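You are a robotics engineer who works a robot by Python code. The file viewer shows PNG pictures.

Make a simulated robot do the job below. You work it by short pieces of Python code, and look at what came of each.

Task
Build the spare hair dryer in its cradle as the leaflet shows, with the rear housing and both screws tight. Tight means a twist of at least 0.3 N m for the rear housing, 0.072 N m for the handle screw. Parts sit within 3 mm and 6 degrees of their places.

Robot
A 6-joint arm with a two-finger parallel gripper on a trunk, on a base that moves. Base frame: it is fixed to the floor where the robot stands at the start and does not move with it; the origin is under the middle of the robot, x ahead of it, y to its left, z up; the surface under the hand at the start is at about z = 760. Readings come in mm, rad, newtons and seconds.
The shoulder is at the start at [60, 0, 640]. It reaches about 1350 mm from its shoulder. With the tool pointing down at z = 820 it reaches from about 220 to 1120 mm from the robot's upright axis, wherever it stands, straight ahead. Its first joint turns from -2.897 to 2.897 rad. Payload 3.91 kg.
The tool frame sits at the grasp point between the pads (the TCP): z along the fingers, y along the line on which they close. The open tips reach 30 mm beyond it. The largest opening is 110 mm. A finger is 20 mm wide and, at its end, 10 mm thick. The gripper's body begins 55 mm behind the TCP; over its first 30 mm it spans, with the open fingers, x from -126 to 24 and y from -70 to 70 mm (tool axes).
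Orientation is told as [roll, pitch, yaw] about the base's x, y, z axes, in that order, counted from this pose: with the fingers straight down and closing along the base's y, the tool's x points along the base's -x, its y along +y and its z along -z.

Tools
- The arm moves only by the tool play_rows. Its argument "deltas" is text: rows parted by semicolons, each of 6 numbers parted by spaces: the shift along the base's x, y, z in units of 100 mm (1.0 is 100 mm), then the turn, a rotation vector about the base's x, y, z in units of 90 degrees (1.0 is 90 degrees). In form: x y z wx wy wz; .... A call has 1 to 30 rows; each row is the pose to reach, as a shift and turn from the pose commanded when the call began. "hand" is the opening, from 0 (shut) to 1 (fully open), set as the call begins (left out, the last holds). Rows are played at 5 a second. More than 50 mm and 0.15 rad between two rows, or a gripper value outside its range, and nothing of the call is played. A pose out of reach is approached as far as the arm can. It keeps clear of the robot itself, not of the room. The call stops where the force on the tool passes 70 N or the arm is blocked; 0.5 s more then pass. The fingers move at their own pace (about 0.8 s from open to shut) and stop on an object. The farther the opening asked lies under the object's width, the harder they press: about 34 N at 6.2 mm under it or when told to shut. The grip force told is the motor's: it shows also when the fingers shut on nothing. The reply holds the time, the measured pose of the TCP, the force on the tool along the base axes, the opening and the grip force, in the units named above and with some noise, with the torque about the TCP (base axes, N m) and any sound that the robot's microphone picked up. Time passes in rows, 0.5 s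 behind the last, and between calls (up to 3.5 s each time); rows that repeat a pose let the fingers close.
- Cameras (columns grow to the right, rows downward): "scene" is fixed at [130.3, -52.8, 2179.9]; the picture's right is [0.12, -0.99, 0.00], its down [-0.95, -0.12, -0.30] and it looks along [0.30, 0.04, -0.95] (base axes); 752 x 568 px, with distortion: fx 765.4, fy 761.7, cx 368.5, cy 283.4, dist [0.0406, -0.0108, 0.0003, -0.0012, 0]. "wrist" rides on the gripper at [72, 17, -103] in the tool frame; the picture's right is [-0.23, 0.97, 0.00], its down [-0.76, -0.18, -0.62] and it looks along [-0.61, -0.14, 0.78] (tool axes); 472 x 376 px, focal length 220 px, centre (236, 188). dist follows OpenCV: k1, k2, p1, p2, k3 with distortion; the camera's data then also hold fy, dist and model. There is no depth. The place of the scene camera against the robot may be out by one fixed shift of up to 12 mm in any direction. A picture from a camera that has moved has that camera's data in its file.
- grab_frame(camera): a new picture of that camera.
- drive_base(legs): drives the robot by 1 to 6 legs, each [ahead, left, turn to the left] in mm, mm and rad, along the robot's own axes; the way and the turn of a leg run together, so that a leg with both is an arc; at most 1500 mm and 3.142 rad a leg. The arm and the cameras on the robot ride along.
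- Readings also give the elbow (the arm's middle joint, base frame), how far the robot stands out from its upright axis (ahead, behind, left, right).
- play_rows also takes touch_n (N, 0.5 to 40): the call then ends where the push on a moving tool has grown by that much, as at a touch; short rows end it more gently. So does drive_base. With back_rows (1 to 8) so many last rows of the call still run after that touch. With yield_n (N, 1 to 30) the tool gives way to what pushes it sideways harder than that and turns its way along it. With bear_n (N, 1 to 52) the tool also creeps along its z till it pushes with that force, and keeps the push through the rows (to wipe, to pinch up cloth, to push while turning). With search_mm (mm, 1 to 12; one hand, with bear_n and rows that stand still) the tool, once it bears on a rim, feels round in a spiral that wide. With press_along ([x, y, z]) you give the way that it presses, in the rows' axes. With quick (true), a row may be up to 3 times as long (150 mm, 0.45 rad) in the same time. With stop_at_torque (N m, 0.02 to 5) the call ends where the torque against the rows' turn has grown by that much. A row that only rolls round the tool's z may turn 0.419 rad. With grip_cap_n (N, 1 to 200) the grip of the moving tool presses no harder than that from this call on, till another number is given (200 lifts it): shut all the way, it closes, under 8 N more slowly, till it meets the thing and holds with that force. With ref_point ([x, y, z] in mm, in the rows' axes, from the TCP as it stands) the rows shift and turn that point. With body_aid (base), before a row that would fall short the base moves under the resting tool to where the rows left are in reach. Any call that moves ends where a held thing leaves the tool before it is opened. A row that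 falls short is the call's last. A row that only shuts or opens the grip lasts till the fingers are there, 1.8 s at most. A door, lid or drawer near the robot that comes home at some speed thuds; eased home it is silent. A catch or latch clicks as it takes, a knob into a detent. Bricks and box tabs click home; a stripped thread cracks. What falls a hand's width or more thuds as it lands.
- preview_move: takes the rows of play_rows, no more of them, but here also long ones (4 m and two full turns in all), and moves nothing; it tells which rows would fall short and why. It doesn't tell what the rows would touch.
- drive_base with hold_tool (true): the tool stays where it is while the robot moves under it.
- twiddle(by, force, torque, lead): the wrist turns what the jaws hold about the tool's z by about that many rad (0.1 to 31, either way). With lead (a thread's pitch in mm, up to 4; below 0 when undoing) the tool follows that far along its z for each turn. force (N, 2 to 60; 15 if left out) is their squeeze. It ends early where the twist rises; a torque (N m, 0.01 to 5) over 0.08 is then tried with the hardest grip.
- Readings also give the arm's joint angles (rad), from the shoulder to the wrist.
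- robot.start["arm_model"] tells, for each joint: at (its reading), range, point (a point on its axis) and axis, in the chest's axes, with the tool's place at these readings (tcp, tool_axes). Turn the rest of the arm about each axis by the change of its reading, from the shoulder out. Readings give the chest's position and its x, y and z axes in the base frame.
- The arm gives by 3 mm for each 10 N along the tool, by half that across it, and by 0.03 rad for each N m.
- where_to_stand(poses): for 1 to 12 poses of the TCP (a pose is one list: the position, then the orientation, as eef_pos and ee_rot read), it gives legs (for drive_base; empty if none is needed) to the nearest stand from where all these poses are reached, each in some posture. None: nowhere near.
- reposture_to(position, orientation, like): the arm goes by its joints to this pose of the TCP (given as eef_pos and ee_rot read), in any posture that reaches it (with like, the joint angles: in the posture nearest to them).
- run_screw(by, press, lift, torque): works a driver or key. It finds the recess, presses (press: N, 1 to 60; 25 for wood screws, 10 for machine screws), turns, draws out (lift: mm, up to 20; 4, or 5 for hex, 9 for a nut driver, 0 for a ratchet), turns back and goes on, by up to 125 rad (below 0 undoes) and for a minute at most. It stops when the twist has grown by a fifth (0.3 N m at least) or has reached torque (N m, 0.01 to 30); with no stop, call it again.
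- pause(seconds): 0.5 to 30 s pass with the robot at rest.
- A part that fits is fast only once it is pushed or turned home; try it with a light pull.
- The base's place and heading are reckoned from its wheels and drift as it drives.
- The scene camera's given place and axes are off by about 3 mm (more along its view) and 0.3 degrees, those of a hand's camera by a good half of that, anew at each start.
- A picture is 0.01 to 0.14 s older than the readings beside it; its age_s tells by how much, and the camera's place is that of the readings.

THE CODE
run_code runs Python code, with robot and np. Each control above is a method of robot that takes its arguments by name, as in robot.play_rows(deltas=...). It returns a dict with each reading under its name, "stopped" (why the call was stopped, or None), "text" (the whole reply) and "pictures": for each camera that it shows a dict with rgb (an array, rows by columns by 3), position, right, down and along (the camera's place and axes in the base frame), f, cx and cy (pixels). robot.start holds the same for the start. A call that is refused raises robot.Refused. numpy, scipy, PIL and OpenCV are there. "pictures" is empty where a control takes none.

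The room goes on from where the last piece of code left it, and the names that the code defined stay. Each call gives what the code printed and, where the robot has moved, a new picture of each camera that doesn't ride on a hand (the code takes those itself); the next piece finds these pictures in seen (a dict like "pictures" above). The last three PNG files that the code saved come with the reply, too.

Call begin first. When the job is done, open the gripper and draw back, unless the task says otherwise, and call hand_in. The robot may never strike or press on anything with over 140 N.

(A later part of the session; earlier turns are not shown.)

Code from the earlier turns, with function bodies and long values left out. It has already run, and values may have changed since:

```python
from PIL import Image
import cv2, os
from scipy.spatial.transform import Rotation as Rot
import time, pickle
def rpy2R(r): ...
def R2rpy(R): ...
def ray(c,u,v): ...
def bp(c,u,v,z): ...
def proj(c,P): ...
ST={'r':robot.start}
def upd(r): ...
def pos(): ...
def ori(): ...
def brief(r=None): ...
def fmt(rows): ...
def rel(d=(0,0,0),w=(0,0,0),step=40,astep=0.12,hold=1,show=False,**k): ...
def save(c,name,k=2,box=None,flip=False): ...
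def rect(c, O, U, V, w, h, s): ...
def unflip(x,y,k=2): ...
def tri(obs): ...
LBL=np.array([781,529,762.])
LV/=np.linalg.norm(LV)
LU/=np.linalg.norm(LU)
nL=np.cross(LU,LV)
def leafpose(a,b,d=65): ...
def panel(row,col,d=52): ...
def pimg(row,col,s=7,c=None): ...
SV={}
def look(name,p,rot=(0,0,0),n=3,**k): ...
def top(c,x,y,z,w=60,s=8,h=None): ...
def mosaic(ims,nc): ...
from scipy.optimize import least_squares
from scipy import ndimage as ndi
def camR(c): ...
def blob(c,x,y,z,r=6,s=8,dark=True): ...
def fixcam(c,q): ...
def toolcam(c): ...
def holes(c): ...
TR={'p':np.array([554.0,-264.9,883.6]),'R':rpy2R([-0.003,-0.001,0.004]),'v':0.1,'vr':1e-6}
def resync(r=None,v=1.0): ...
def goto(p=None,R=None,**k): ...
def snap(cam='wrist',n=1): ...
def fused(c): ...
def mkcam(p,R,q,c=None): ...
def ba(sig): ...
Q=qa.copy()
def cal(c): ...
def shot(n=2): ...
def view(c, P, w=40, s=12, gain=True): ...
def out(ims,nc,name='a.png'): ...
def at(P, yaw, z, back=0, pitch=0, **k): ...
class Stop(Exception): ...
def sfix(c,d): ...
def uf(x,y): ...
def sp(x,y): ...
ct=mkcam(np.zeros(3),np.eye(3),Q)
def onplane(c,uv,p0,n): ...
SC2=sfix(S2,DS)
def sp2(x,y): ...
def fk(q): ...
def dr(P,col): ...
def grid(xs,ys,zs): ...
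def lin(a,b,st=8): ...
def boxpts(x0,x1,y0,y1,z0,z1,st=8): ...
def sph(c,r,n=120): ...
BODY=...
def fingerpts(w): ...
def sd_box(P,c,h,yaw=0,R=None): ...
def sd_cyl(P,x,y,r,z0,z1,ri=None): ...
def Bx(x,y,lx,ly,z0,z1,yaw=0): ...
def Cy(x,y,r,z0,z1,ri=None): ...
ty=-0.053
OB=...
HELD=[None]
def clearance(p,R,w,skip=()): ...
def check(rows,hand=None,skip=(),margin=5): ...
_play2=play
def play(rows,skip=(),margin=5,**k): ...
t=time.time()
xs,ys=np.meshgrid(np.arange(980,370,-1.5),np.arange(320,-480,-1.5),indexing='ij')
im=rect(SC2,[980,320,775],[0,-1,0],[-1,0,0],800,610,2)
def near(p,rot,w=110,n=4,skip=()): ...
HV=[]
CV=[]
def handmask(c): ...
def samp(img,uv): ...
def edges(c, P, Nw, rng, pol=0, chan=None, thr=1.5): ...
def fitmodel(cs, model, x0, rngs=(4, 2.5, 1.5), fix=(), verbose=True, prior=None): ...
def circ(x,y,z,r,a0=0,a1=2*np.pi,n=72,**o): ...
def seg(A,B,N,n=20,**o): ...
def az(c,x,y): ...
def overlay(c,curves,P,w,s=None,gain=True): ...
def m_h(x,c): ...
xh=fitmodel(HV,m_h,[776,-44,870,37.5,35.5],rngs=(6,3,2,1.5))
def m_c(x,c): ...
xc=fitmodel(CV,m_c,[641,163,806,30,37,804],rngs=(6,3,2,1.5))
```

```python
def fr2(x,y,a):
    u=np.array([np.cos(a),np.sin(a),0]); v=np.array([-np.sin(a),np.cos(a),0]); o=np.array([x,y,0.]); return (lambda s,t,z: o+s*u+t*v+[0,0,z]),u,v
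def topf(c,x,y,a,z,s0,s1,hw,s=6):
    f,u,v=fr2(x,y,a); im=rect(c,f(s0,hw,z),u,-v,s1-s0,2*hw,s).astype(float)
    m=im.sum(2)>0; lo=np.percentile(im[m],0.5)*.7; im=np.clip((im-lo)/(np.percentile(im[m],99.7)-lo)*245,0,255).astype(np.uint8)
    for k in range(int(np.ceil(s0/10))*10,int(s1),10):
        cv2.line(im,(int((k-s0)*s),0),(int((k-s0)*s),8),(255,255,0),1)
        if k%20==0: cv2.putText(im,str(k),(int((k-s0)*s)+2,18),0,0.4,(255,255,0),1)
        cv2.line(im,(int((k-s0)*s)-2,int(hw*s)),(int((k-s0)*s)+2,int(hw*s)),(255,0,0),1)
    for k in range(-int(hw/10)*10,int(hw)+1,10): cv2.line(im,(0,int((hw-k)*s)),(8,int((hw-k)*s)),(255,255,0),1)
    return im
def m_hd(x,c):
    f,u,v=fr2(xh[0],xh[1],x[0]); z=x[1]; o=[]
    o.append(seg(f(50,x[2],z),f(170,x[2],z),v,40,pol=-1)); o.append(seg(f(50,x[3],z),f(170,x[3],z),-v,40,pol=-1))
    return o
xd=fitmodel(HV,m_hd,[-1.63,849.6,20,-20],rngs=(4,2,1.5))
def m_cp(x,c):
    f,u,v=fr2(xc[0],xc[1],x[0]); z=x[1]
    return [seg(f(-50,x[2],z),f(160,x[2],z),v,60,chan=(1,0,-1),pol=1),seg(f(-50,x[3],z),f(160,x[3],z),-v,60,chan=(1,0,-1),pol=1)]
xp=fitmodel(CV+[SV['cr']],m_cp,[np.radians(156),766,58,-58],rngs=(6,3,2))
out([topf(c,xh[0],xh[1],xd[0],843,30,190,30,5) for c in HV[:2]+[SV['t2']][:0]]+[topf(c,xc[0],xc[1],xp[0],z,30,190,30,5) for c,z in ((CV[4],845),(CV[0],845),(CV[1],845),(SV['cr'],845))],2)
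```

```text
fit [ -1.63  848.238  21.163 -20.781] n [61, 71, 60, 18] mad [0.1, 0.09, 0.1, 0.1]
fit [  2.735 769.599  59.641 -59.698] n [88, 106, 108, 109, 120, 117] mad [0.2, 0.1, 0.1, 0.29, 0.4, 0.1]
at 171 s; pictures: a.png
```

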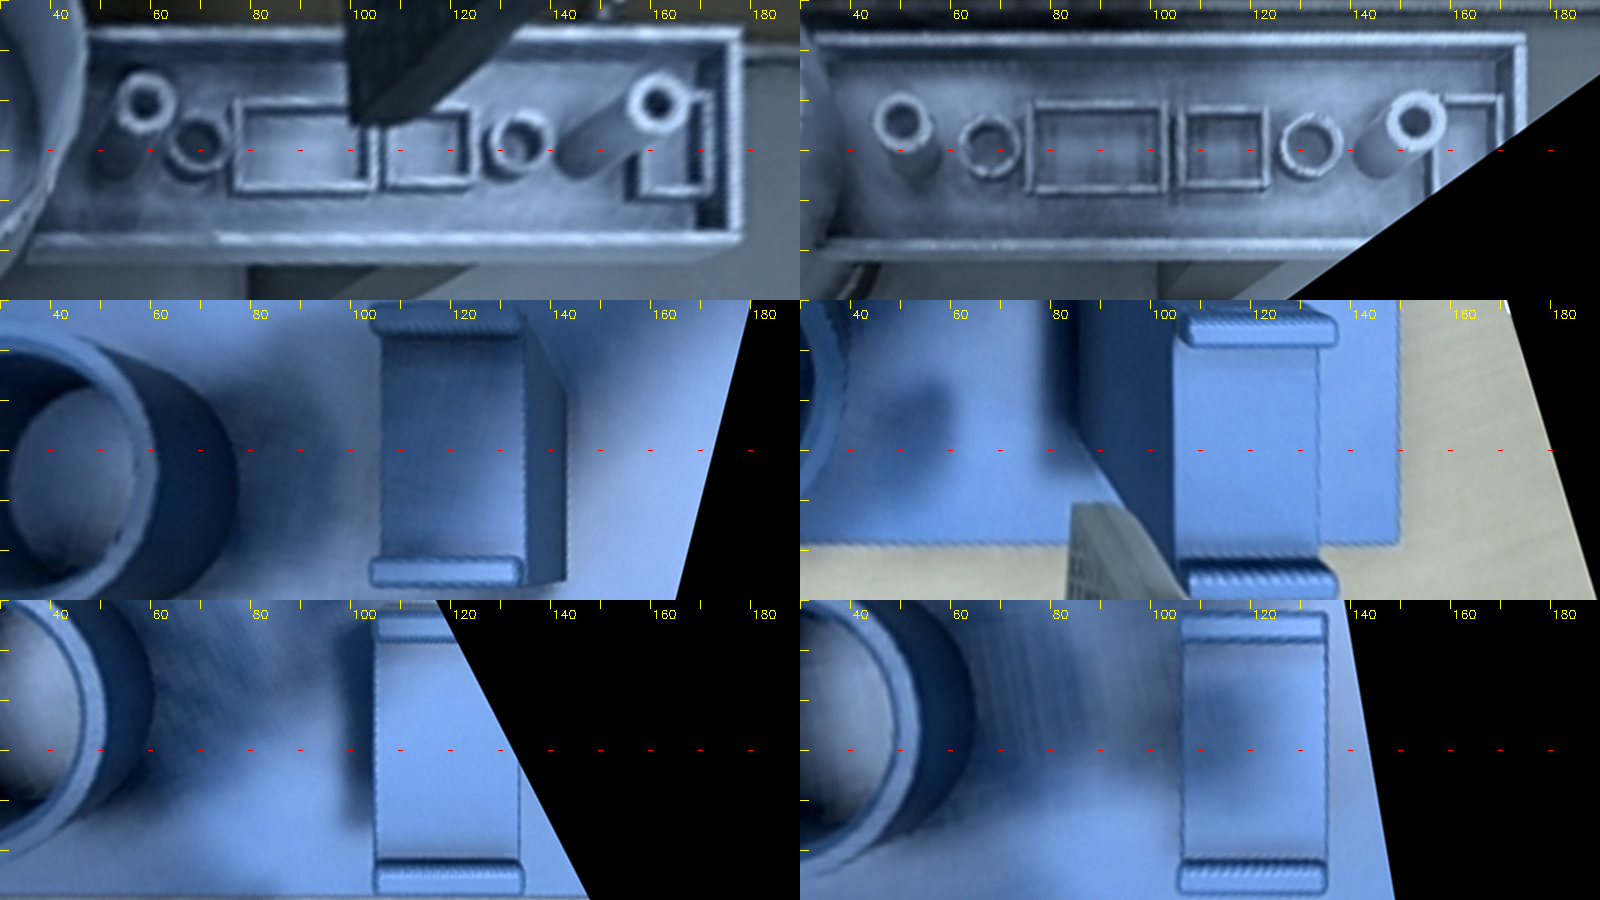

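```python
CR=np.array(xc[:2]); CA=xp[0]
OB.update(housing=Cy(xh[0],xh[1],40,760,874),cring=Cy(*CR,38,760,810),cpost=Bx(*(CR+119.5*np.array([np.cos(CA),np.sin(CA)])),30,56,760,852,CA),cplate=Bx(*(CR+70*np.array([np.cos(CA),np.sin(CA)])),262,120,760,770,CA),
  handle=Bx(*(xh[:2]+104*np.array([np.cos(xd[0]),np.sin(xd[0])])),140,43,836,861,xd[0]))
def grip(w,n=5,**k):
    return play([np.zeros(6)]*n,hand=w/110,skip='all',**k)
def tcpP(c,P): return c['tR'].T@(np.array(P,float)-c['tp'])
goto([640,100,940],[0,0,0.5])
yH=xd[0]+np.pi
goto([xh[0],xh[1],935],[0,0,yH],hold=2)
goto([xh[0],xh[1],877],[0,0,yH],touch_n=4,hold=2,show=True)
c=shot(); x=fitmodel([c],m_h,xh,fix=(2,3,4),rngs=(3,1.5)); print(tcpP(c,x[:3]))
save(c,'w.png',2,(0,0,472,260),flip=True)
```

```text
t 178.9 pos [773.5 -45.9 876.4] rot [ 0.004 -0.003  1.51 ] F [-0.2 -0.6  0.1] T [ 0.01 -0.01 -0.01] w 109.8 gf 0.0 stop None
   | mean force: [-0.14, -0.21, -0.23]
   | joints allow a turn about the tool's z of: [4.538, -1.396]
   | stops so far: 2, the hardest at 98 N
fit [771.817 -44.807 873.374  40.228  35.922] n [97] mad [0.3]
[-1.057  1.613  3.41 ]
at 179 s; pictures: scene, w.png
```

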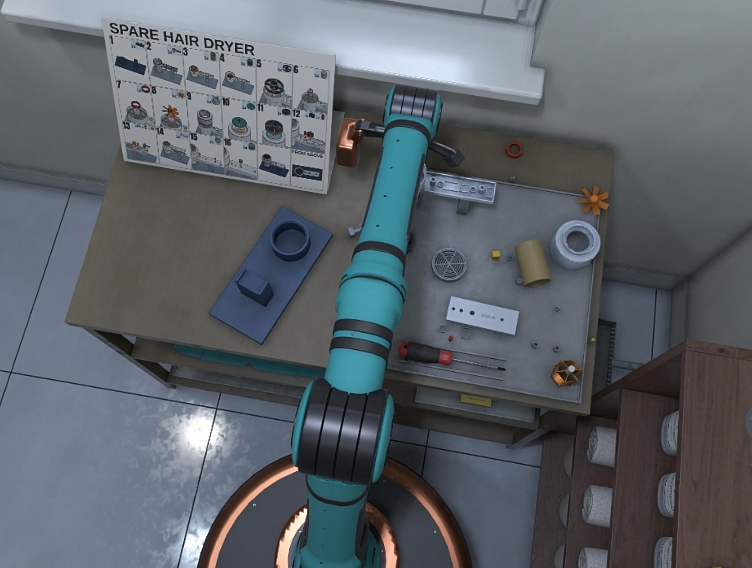

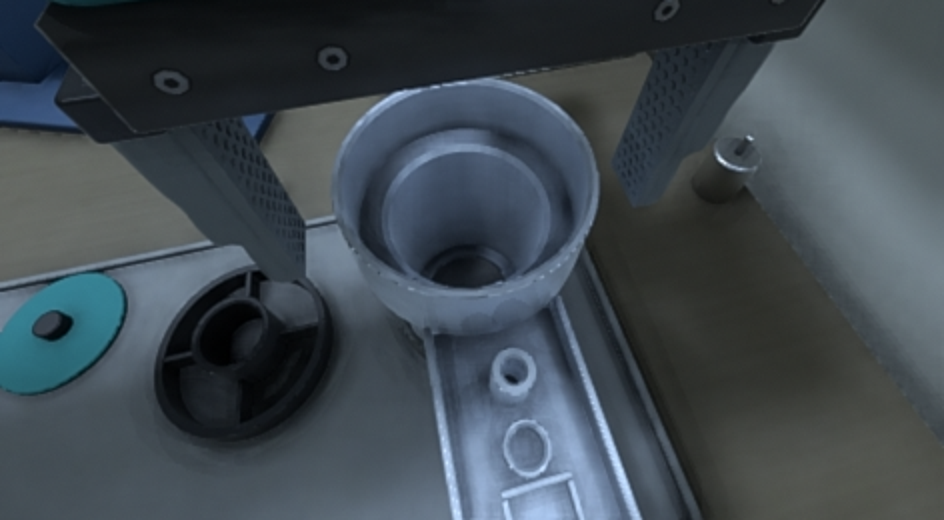

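```python
BODY=np.vstack([BODY,boxpts(25,95,-2,36,-150,-95,12)])
def mvt(dx=0,dy=0,dz=0,**k): return rel(TR['R']@np.array([dx,dy,dz]),**k)
mvt(-0.7,1.3,0,hold=1)
r=grip(0,7,grip_cap_n=30); brief()
r=rel([0,0,6],step=2,skip=('housing','handle'),hold=3,touch_n=12,show=True)
r=rel([0,0,40],step=5,skip=('housing','handle'),hold=3,touch_n=12,show=True)
c=shot(); P0=c['tp']+c['tR']@np.array([0,0,3.4]); x=fitmodel([c],m_h,[*P0,*xh[3:]],fix=(2,3,4),rngs=(3,1.5)); print(tcpP(c,x[:3]))
save(c,'w.png',2,(0,0,472,260),flip=True)
```

```text
t 182.0 pos [771.9 -44.5 876.8] rot [ 0.002 -0.003  1.51 ] F [0.7 0.  0.7] T [ 0.01 -0.04 -0.01] w 77.5 gf 30.9 stop None
   | mean force: [-0.05, 0.33, 0.56]
   | joints allow a turn about the tool's z of: [4.538, -1.396]
   | stops so far: 2, the hardest at 98 N
t 183.4 pos [771.5 -44.8 882.7] rot [ 0.002 -0.005  1.51 ] F [ 0.6 -0.2 -1.2] T [0.05 0.03 0.02] w 77.5 gf 30.6 stop None
   | mean force: [0.45, 0.09, -1.14]
   | joints allow a turn about the tool's z of: [4.538, -1.396]
   | stops so far: 2, the hardest at 98 N
t 185.8 pos [770.6 -44.9 923.3] rot [ 0.002 -0.005  1.51 ] F [ 0.3  0.2 -0.1] T [ 0.03 -0.02  0.02] w 77.5 gf 30.8 stop None
   | mean force: [-0.15, 0.22, -0.89]
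   | joints allow a turn about the tool's z of: [4.538, -1.396]
   | stops so far: 2, the hardest at 98 N
fit [770.594 -46.157 919.858  40.228  35.922] n [70] mad [0.12]
[ 0.67  -0.215  3.396]
at 186 s; pictures: scene, w.png
```

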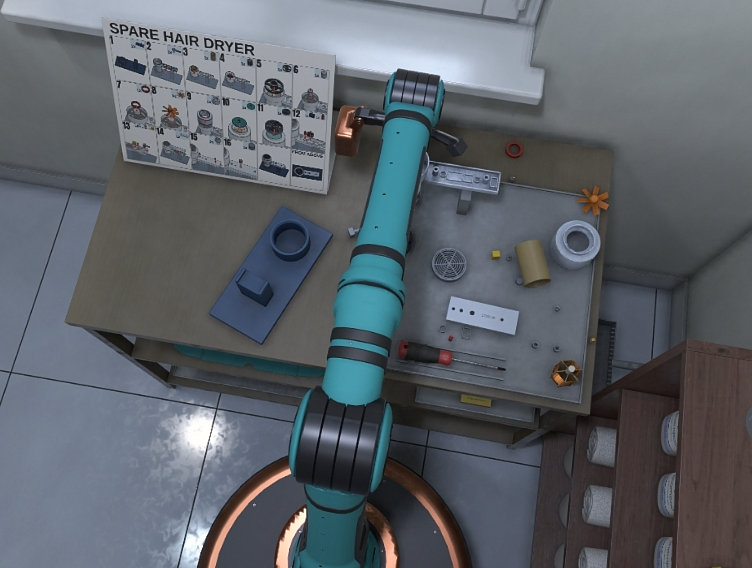

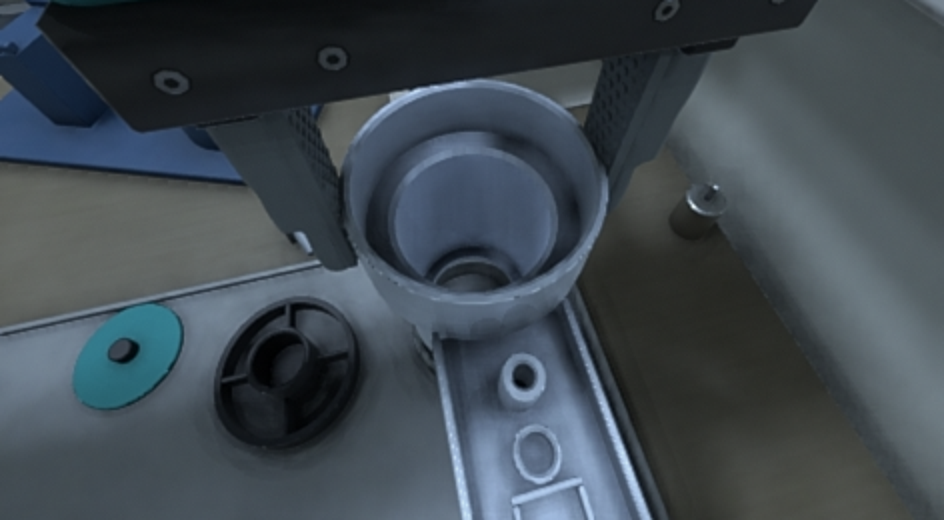

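```python
def cylpts(r,z0,z1,x=0,y=0,n=24):
    a=np.linspace(0,2*np.pi,n,endpoint=False); return np.vstack([np.stack([x+r*np.cos(a),y+r*np.sin(a),0*a+z],1) for z in lin(z0,z1,8)])
def toolview(c): return mkcam(np.zeros(3),np.eye(3),Q,c) | {'mask':handmask(c)}
def m_hdt(x,c):
    f,u,v=fr2(0.67,x[3],x[0]); z=x[1]
    return [seg(f(45,x[2],z),f(80,x[2],z),v,30,pol=-1),seg(f(45,-x[2],z),f(80,-x[2],z),-v,30,pol=-1)]
xt=fitmodel([toolview(c)],m_hdt,[0,28.6,21,-0.2],fix=(1,),rngs=(3,1.5))
del OB['housing'],OB['handle']; OB['hnest']=Cy(*xh[:2],35,760,778)
HELD[0]=np.vstack([cylpts(40,3,40),cylpts(30,40,114),boxpts(40,176,-21,21,16,40)])
rel([0,0,55],step=20)
goto([680,60,980],[0,0,0.7],step=25,astep=0.08)
yC=CA-np.pi
Rc=rpy2R([0,0,yC+xt[0]]); pc=np.r_[CR,0]-Rc@np.array([0.67,-0.2,0])
goto(pc+[0,0,960],Rc,step=25,astep=0.08)
goto(pc+[0,0,932],Rc,step=10,hold=3,touch_n=4,show=True)
c=shot(); save(c,'w.png',2,(0,0,472,260),flip=True); save(snap('scene',2),'a.png',5,(195,195,375,355))
```

```text
fit [-0.006 28.6   21.066 -0.316] n [58] mad [0.01]
t 194.8 pos [639.2 161.3 932.4] rot [ 0.     0.005 -0.408] F [-0.2  0.9 -0.8] T [-0.01  0.01  0.03] w 77.5 gf 30.0 stop None
   | mean force: [0.08, 0.29, -1.06]
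   | joints allow a turn about the tool's z of: [2.269, -3.665]
   | stops so far: 2, the hardest at 98 N
at 195 s; pictures: scene, w.png, a.png
```

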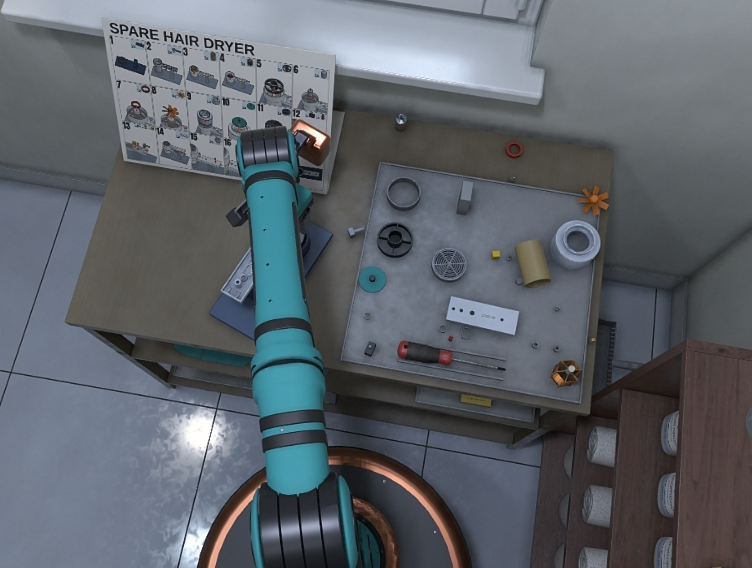

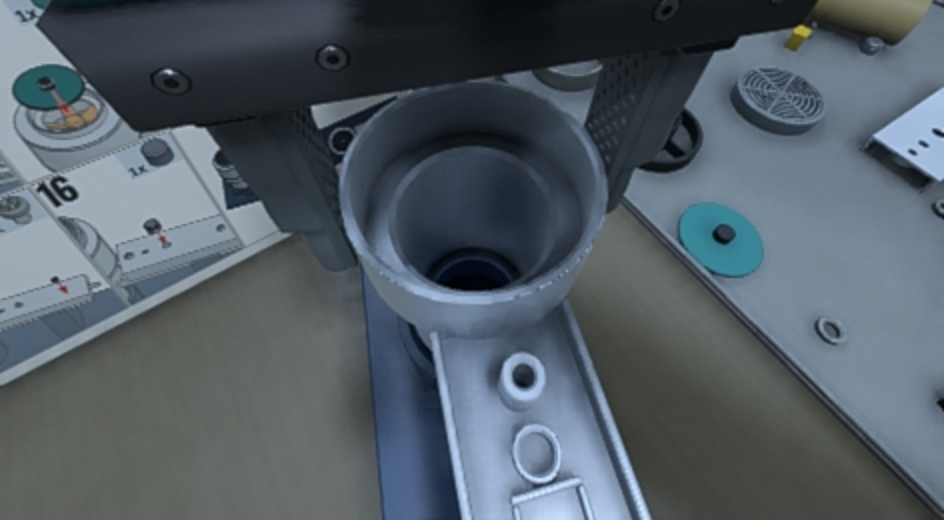

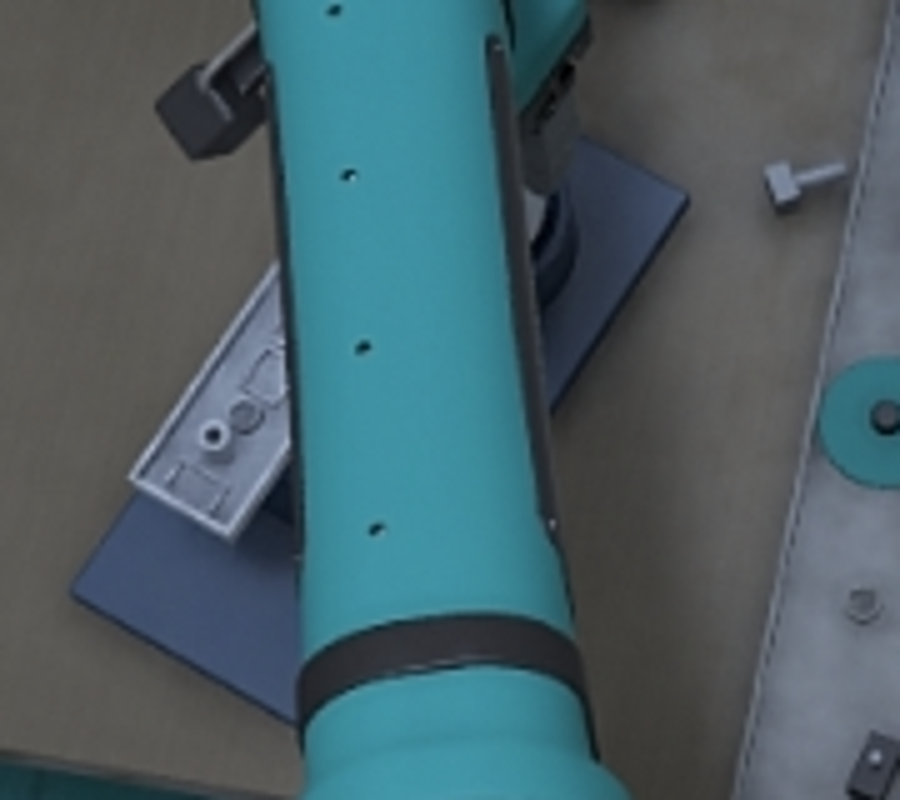

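```python
def mf(r=None):
    r=r or ST['r']; return np.array(r.get('mean force',r['wrist_force']))
def ln(tag=''):
    r=ST['r']; print(tag,'cmd',TR['p'].round(1),'pos',pos(),'rot',np.array(r['ee_rot']),'F',mf().round(1),'T',np.array(r['torque']),'w',r['grip_width'],(r['stopped'] or '')[:70],*[l for l in r['text'].split('\n') if 'sound' in l or 'click' in l or 'heard' in l])
def down(z,tn=6,step=2,skip='all',**k):
    r=rel([0,0,z-TR['p'][2]],step=step,hold=3,touch_n=tn,skip=skip,expect=True,**k); return r
def rel(d=(0,0,0),w=(0,0,0),step=40,astep=0.12,hold=1,show=False,**k):
    d=np.array(d,float); w=np.array(w,float)
    n=max(1,int(np.ceil(max(np.linalg.norm(d)/step,np.linalg.norm(w)/astep))))
    r=None
    while n>0:
        m=min(n,30-hold)
        rows=[np.r_[d*(i+1)/n,w*(i+1)/n] for i in range(m)]
        if m==n: rows+= [rows[-1]]*hold
        r=play(rows,**k)
        if r['stopped']: break
        d=d*(1-m/n); w=w*(1-m/n); n-=m
    if show: ln()
    return r
for z in (918,905,892,880):
    r=down(z,6); ln()
    if r['stopped']: print(r['text']); break
```

```text
cmd [639.3 161.2 918.1] pos [638.9 161.9 918.6] rot [ 0.     0.003 -0.408] F [ 0.5 -0.4  0.1] T [-0.05 -0.1  -0.04] w 77.5 
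 cmd [639.2 161.2 905.2] pos [638.5 161.3 906.5] rot [-0.002  0.001 -0.41 ] F [ 0.8 -0.4 -1. ] T [-0.03 -0.08 -0.03] w 77.5 
 cmd [639.1 161.4 891.8] pos [638.6 162.7 890.4] rot [-0.002  0.001 -0.41 ] F [ 1.5 -0.8 -1. ] T [-0.09 -0.16 -0.02] w 77.5 
 cmd [639.5 159.8 883.3] pos [639.5 159.8 883.3] rot [ 0.004  0.001 -0.41 ] F [1.9 1.  6.2] T [ 0.   -0.03  0.03] w 77.5 stopped in row 8: the force on the tool changed by as much as was aske
time_s: 203.7
eef_pos: [639.5, 159.8, 883.3]
ee_rot: [0.004, 0.001, -0.41]
wrist_force: [0.2, 0.3, 2.3]
mean force: [1.9, 0.98, 6.2]
torque: [0.0, -0.03, 0.03]
grip_width: 77.5
gripper_force: 30.8
joint angles: [-0.272, 0.033, 0.0, 1.88, 0.003, 1.225, 0.679]
elbow: [125.1, 18.3, 1230.0]
joints allow a turn about the tool's z of: [2.269, -3.665]
robot x, y, heading: [-2.4, -2.6, 0.0]
stands out: [771.0, 305.0, 305.0, 305.0]
chest position: [61.7, 0.3, 639.9]
chest axes: [[1.0, -0.0001, -0.003], [0.0001, 1.0, -0.0005], [0.003, 0.0005, 1.0]]
stops so far: 2, the hardest at 98 N
stopped in row 8: the force on the tool changed by as much as was asked; the commanded pose now lies on the row's line, as far along as the tool got
at 204 s; pictures: scene
```

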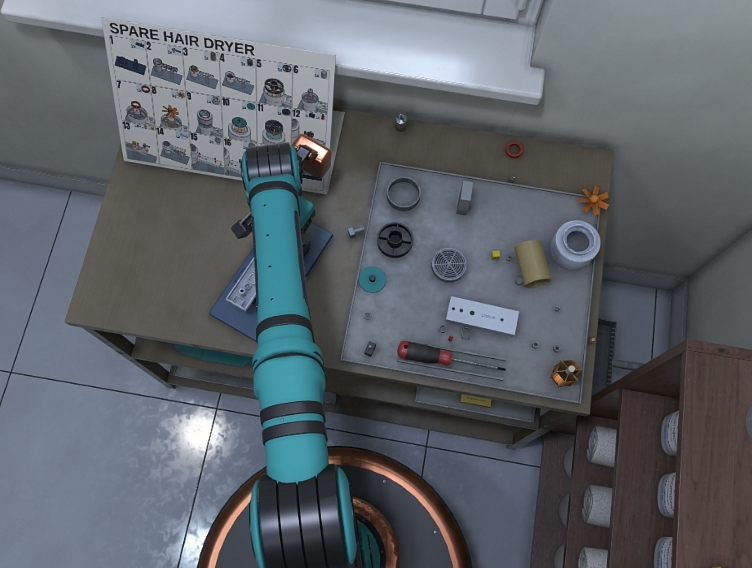

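```python
TR['p'][:2]=[639.1,161.4]; TR['v']=0.3
def _play1(rows,free=None,**k):
    p0=TR['p'].copy(); R0_=TR['R'].copy()
    r=upd(robot.play_rows(deltas=fmt(rows),**k))
    special=any(x in k for x in ('bear_n','yield_n','search_mm','ref_point'))
    d=np.array(rows[-1],float)
    if r['stopped'] and "row's line" in r['stopped'] and not special and np.linalg.norm(d[:3])>0 and np.linalg.norm(d[3:])<0.03:
        u=d[:3]/np.linalg.norm(d[:3]); t=(pos()-p0)@u; TR['p']=p0+u*t; TR['v']+=0.15
        TR['R']=Rot.from_rotvec(d[3:]*np.clip(t/np.linalg.norm(d[:3]),0,1)).as_matrix()@R0_
    elif r['stopped'] or special: resync()
    else:
        TR['p']=p0+d[:3]; TR['R']=Rot.from_rotvec(d[3:]).as_matrix()@R0_
        TR['v']+=0.005+min(0.04,np.linalg.norm(d[:3])/4000); TR['vr']+=2e-7
        if free is None: free=np.linalg.norm(mf(r))<2.0 and np.linalg.norm(d)>0
        if free:
            e=pos()-TR['p']
            if np.linalg.norm(e)>5: print('!! track err',e); TR['v']=4
            K=TR['v']/(TR['v']+0.85); TR['p']=TR['p']+K*e; TR['v']*=1-K
            K=TR['vr']/(TR['vr']+1.6e-5); er=Rot.from_matrix(ori()@TR['R'].T).as_rotvec()
            TR['R']=Rot.from_rotvec(K*er).as_matrix()@TR['R']; TR['vr']*=1-K
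    return r
grip(105,5); ln(); HELD[0]=None
rel([0,0,50],step=10,skip='all',touch_n=5); ln()
fD,uD,vD=fr2(*CR,CA)
OB.update(housing=Cy(*CR,40,770,881),handle=Bx(*fD(104,0,0)[:2],142,43,843,868,CA))
grip(110,2)
DV=[]
for s,t,yaw in ((0,0,yC),(0,0,yC+1.2),(0,0,yC+2.2),(0,0,yC-1.3),(60,0,yC-1.57),(110,0,yC-1.57),(130,0,yC),(110,0,yC+1.57),(60,0,yC+1.57)):
    goto(fD(s,t,930),[0,0,yaw],hold=2); DV.append(shot())
xh2=fitmodel(DV[:4],m_h,[*CR,880,40.2,35.9],rngs=(3,2,1.5))
out([topf(c,*CR,CA,850,30,190,30,5) for c in DV[4:]]+[topf(DV[0],*CR,CA,850,30,190,30,5)],2)
```

```text
cmd [639.1 161.4 883.3] pos [639.4 160.3 883. ] rot [ 0.002  0.003 -0.41 ] F [ 0.  -0.2  0.1] T [ 0.01 -0.01 -0.02] w 105.4 
 cmd [639.  161.3 933. ] pos [638.7 161.  932.1] rot [ 0.002  0.001 -0.41 ] F [ 0.5 -0.1 -0.3] T [ 0.04  0.   -0.01] w 105.4 
fit [637.558 161.704 881.006  39.266  36.042] n [124, 136, 141, 142] mad [0.41, 0.65, 0.27, 0.12]
at 232 s; pictures: scene, a.png
```

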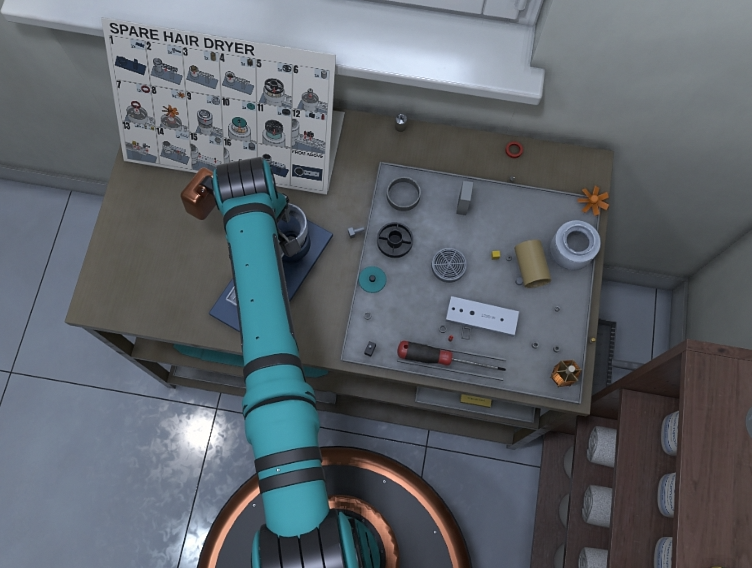

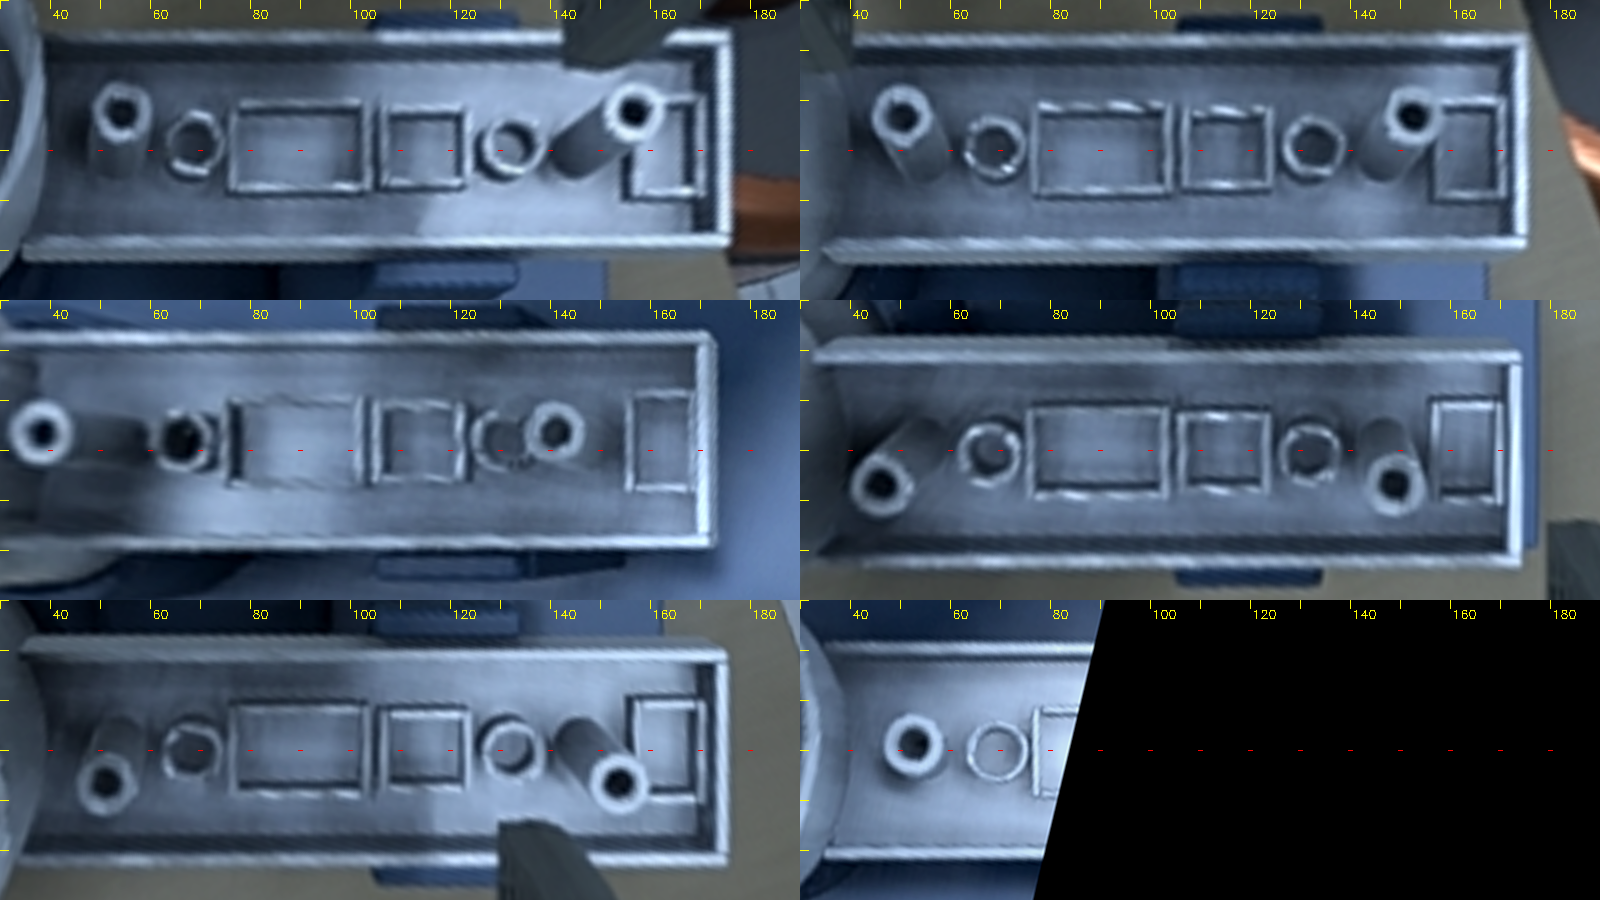

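```python
goto([600,100,950],[0,0,0.3])
SLV=[]
goto([600,-300,940],[0,0,0.25])
for p,rot in (([570,-325,860],[0,-0.5,0.25]),([640,-310,885],[0,0,0.25]),([650,-300,885],[0,0,1.8]),([690,-300,885],[0,0,2.45]),([650,-300,900],[0,0,0.5]),([650,-300,885],[0,0,-1.3])):
    goto(p,rot,hold=2); SLV.append(shot())
out([view(c,[648,-310,788],140,3.5) for c in SLV],3)
```

```text
at 254 s; pictures: scene, a.png
```

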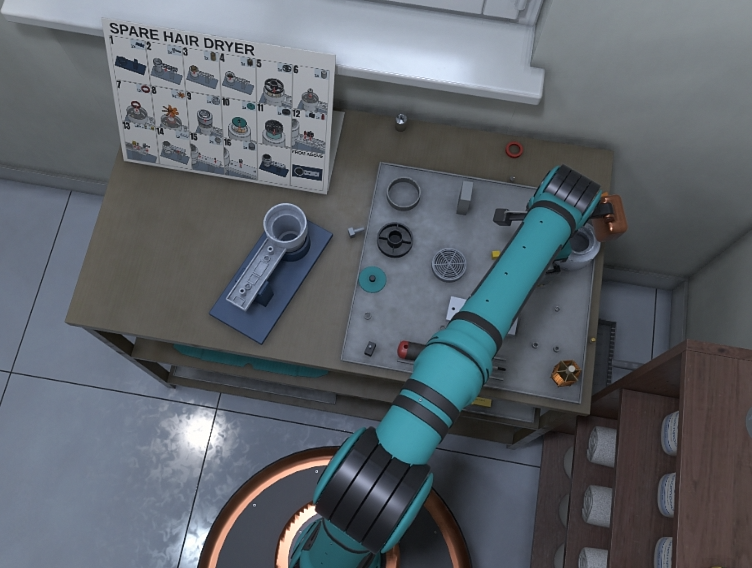

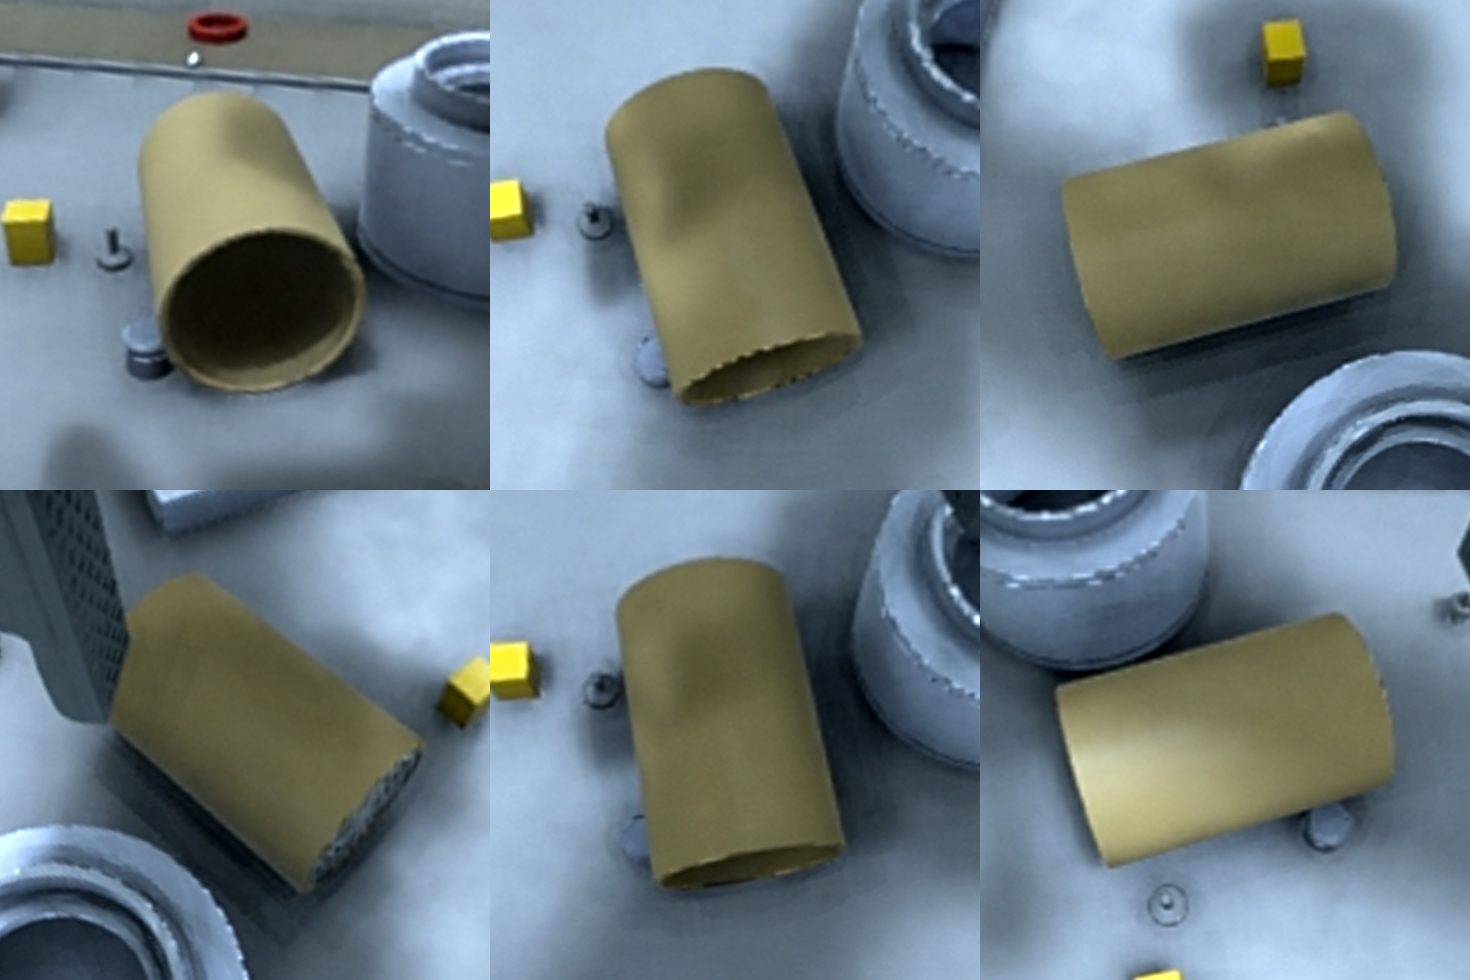

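```python
def cylsil(c,A,B,r,n=20,**o):
    A=np.array(A,float);B=np.array(B,float); u=(B-A)/np.linalg.norm(B-A); w=c['position']-A; w=w-u*(w@u); D=np.linalg.norm(w); w/=D; v=np.cross(u,w); o_=[]
    for s in (1,-1):
        N=w*r/D+s*v*np.sqrt(1-(r/D)**2); o_.append(seg(A+r*N,B+r*N,N,n,**o))
    return o_
def circ3(C,u,r,e1,a0,a1,n=30,outw=None,**o):
    e1=e1-u*(e1@u); e1/=np.linalg.norm(e1); e2=np.cross(u,e1); a=np.linspace(a0,a1,n)[:,None]
    N=np.cos(a)*e1+np.sin(a)*e2; Tn=-np.sin(a)*e1+np.cos(a)*e2
    return (C+r*N,(N if outw is None else np.tile(outw,(n,1)),Tn),o)
def m_sl(x,c):
    u=np.array([np.cos(x[3]),np.sin(x[3]),0]); C=np.array(x[:3]); A=C-u*x[5]; B=C+u*x[5]; k=dict(chan=(1,0,-1),pol=-1)
    o=cylsil(c,A,B,x[4],**k)
    for E,s in ((A,-1),(B,1)):
        w=c['position']-E; front=(c['position']-(np.array([648,-310,788])+s*40*np.array([.97,.25,0])))@(s*np.array([.97,.25,0]))>0
        if front and s==1: o.append(circ3(E,u,x[4],w,-1,1,outw=s*u,**k))
        else: o.append(circ3(E,u,x[4],-w if front else w,-1,1,outw=s*u,**k))
    return o
xs_=fitmodel(SLV,m_sl,[648,-310,788,0.25,25,40],rngs=(8,4,2,1.5))
out([overlay(c,m_sl(xs_,c),xs_[:3],120,3) for c in SLV[:4]],4)
print('knob',tri([(SLV[0],proj(SLV[0],[620,-286,775])[0]),(SLV[5],proj(SLV[5],[620,-286,775])[0])])[0])
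us=np.array([np.cos(xs_[3]),np.sin(xs_[3]),0])
Rg=rpy2R([0,-np.pi/4,xs_[3]]); G=xs_[:3]+us*(30-xs_[5]); pg=G-Rg[:,2]*19
print(pg,near(pg,Rg,64,7,skip=('sleeve',)))
for yw,P in ((2.3,[520,400]),(2.0,[520,380])):
    Rp=rpy2R([0,np.pi/4,yw]); pp=np.r_[P,760+2*xs_[5]-30]-Rp[:,2]*19
    print(pp,near(pp,Rp,64,4)); print(robot.where_to_stand(poses=[list(pp)+list(R2rpy(Rp)),list(pg)+list(R2rpy(Rg))])['text'])
```

```text
fit [ 648.556 -307.599  791.448    0.307   25.58    39.903] n [100, 100, 100, 79, 100, 100] mad [0.45, 0.2, 0.3, 0.5, 0.3, 0.2]
knob [ 620. -286.  775.]
[ 626.308 -314.647  804.883] [('knob', 2.7, [10, 32, 26]), ('heater', 3.5, [95, -2, -136]), ('rear', 5.0, [-10, -42, 30]), ('tray', 12.6, [10, 32, 30]), ('table', 16.6, [10, 32, 30]), ('fanpin', 24.1, [-10, 37, 30]), ('cap', 29.0, [-10, 42, 30])]
[511.049 410.019 823.241] [('table', 13.0, [-126, -40, -55]), ('cplate', 78.9, [6, 42, 30]), ('handle', 116.7, [10, 42, 30]), ('cpost', 124.1, [10, 42, 30])]
legs: []
[514.409 392.216 823.241] [('table', 13.0, [-126, -40, -55]), ('cplate', 67.0, [10, 42, 30]), ('handle', 104.7, [10, 42, 30]), ('cpost', 115.6, [10, 42, 30])]
legs: []
at 254 s; pictures: scene, a.png
```

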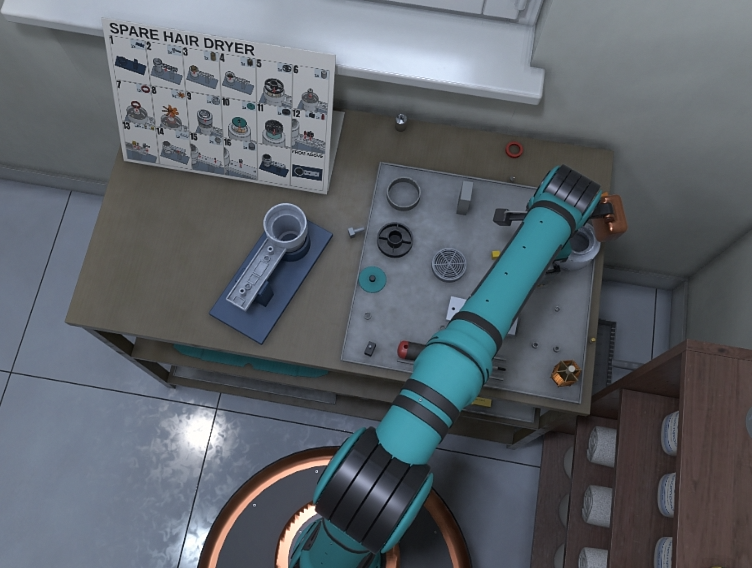

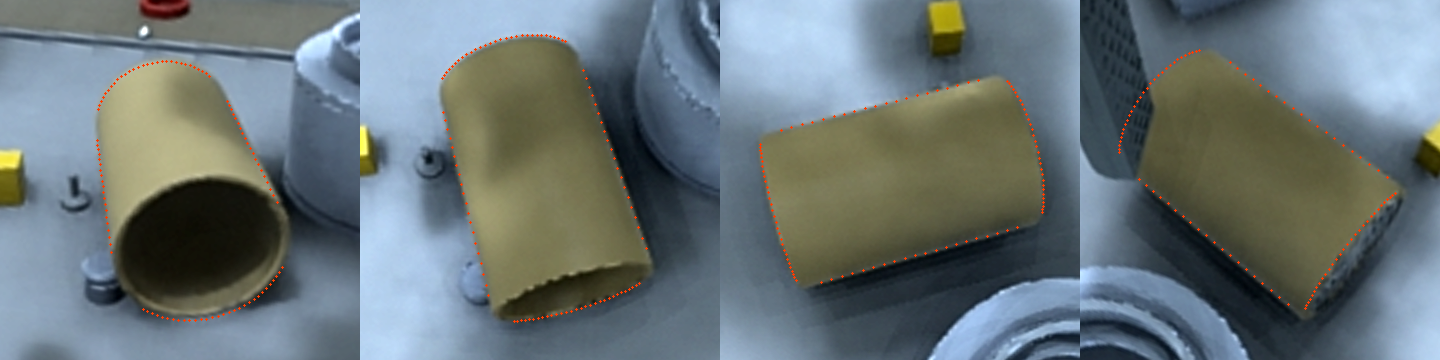

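```python
OB['tray']=Bx(620,-200,425,455,750,766,ty)
th=np.radians(37)
Rg=rpy2R([0,-th,xs_[3]]); G=xs_[:3]+us*(31-xs_[5]); pg=G-Rg[:,2]*21
print(pg,near(pg,Rg,61,6,skip=('sleeve',)))
def prev(*poses):
    rows=[np.r_[np.array(p)-TR['p'],Rot.from_matrix(R@TR['R'].T).as_rotvec()] for p,R in poses]
    print(robot.preview_move(deltas=fmt(rows))['text'])
PS=np.array([475,430.]); ywS=2.45
Rp=rpy2R([0,np.pi/2-th,ywS]); pp=np.r_[PS,760+80-31]-Rp[:,2]*21
print(pp,near(pp,Rp,70,4))
up=np.array([0,0,1.])
prev((pg+up*120,Rg),(pg,Rg),(pg+up*170,Rg),(np.array([560,0,1000.]),rpy2R([0,0,1.0])),(np.array([480,400,1000.]),rpy2R([0,0.2,ywS])),(pp+up*100,Rp),(pp,Rp))
```

```text
[ 628.021 -314.105  808.219] [('knob', 1.8, [10, 30, 30]), ('rear', 6.5, [-10, -40, 30]), ('tray', 12.2, [10, 30, 30]), ('table', 18.2, [10, 30, 30]), ('heater', 21.1, [95, -2, -122]), ('fanpin', 24.2, [-10, 35, 30])]
[462.082 440.696 821.638] [('table', 27.7, [-105, -40, -55]), ('cplate', 102.6, [10, 45, 30]), ('handle', 143.7, [10, 45, 30]), ('cpost', 162.7, [10, 45, 30])]
would fall short: row 5, 6, 7 (row 5: joint 6 at its end (1 is at the shoulder); short by 122.0 mm and 1.431 rad; another posture of the arm reaches the last pose; with body_aid the robot looks for a place from which the rows are in reach)
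at 254 s; pictures: scene
```

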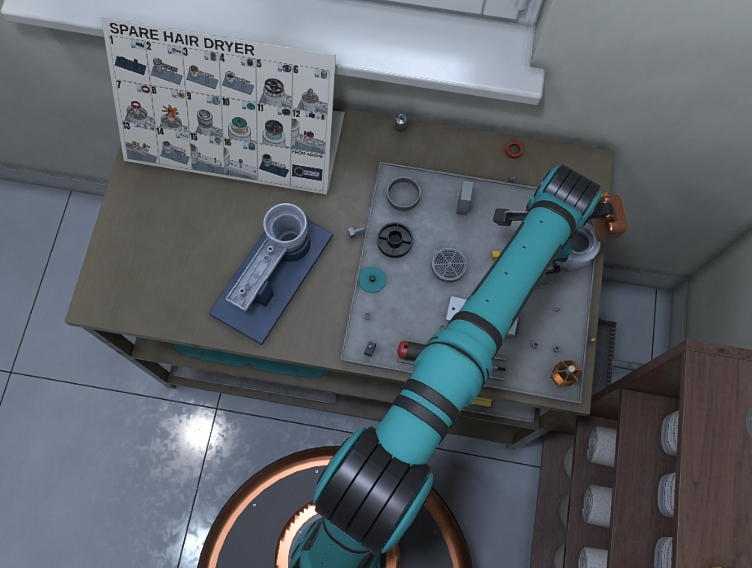

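```python
G=xs_[:3]+us*(35-xs_[5]); pg=G-Rg[:,2]*21
print(pg,near(pg,Rg,61,6,skip=('sleeve',)))
pp=np.r_[PS,760+80-35]-Rp[:,2]*21
goto([630,-310,920],[0,0,0.3]); grip(61,4)
goto(pg+up*70,Rg,hold=2); 
prev((pg,Rg),(pg+up*170,Rg),(np.array([560,0,1000.]),rpy2R([0,0,1.0])),(np.array([480,400,1000.]),rpy2R([0,0.2,ywS])),(pp+up*100,Rp),(pp,Rp))
c=shot(); x=fitmodel([c],m_sl,xs_,fix=(2,4,5),rngs=(3,1.5))
save(c,'w.png',2,(0,0,472,260),flip=True)
```

```text
[ 631.834 -312.896  808.219] [('rear', 5.2, [-10, -40, 30]), ('knob', 5.3, [10, 30, 26]), ('tray', 12.2, [10, 30, 30]), ('table', 18.2, [10, 30, 30]), ('fanpin', 21.2, [-10, 35, 30]), ('heater', 24.8, [95, -2, -122])]
every row is in reach
fit [ 649.118 -307.171  791.448    0.305   25.58    39.903] n [82] mad [0.11]
at 262 s; pictures: scene, w.png
```

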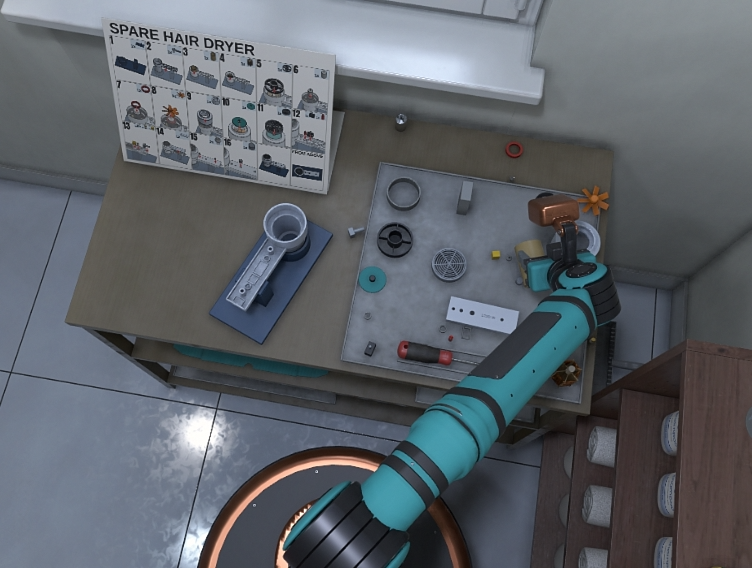

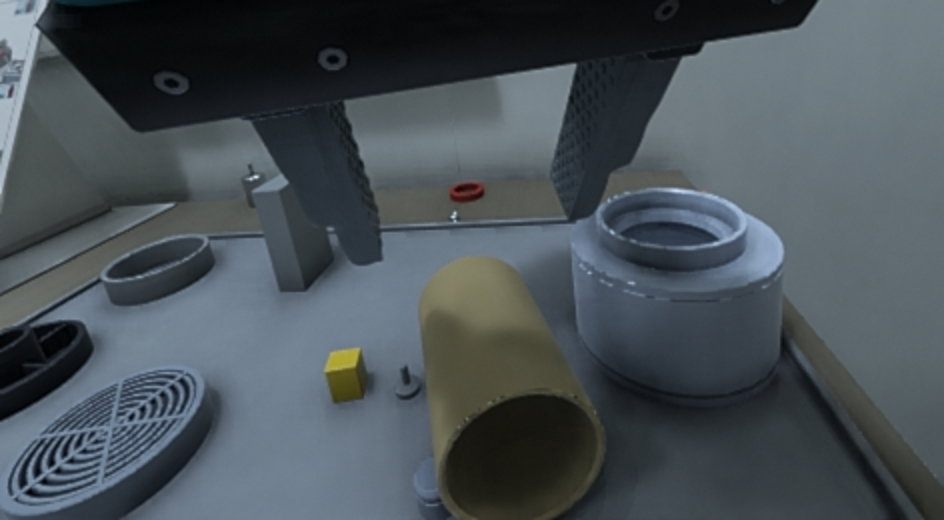

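```python
goto(pg+up*35+[0.3,0.2,0],Rg,touch_n=3,margin=3,skip=('sleeve',))
goto(pg+[0.3,0.2,0],Rg,touch_n=3,step=3,hold=2,margin=3,skip=('sleeve',),show=True)
c0=shot()
grip(0,8,grip_cap_n=15); ln()
c=shot(); 
rel([0,0,30],step=3,skip='all',touch_n=6,hold=2,show=True)
c2=shot()
Image.fromarray(np.hstack([k['rgb'][:240,100:380][::-1,::-1] for k in (c0,c,c2)])).resize((1680,480),Image.BICUBIC).save('a.png')
```

```text
cmd [ 632.2 -312.6  808.3] pos [ 632.6 -312.   808.5] rot [-0.003 -0.647  0.308] F [ 0.2  0.2 -0.5] T [ 0.02 -0.01  0.01] w 61.7 
 cmd [ 632.2 -312.6  808.3] pos [ 632.1 -311.7  808.3] rot [ 0.005 -0.645  0.305] F [ 0.4 -0.   0.9] T [ 0.   -0.02 -0.01] w 51.1 
 cmd [ 632.2 -312.6  838.2] pos [ 632.1 -312.6  838. ] rot [ 0.004 -0.643  0.305] F [-0.3 -0.   0. ] T [ 0.02 -0.03  0.03] w 51.1
at 272 s; pictures: scene, a.png
```

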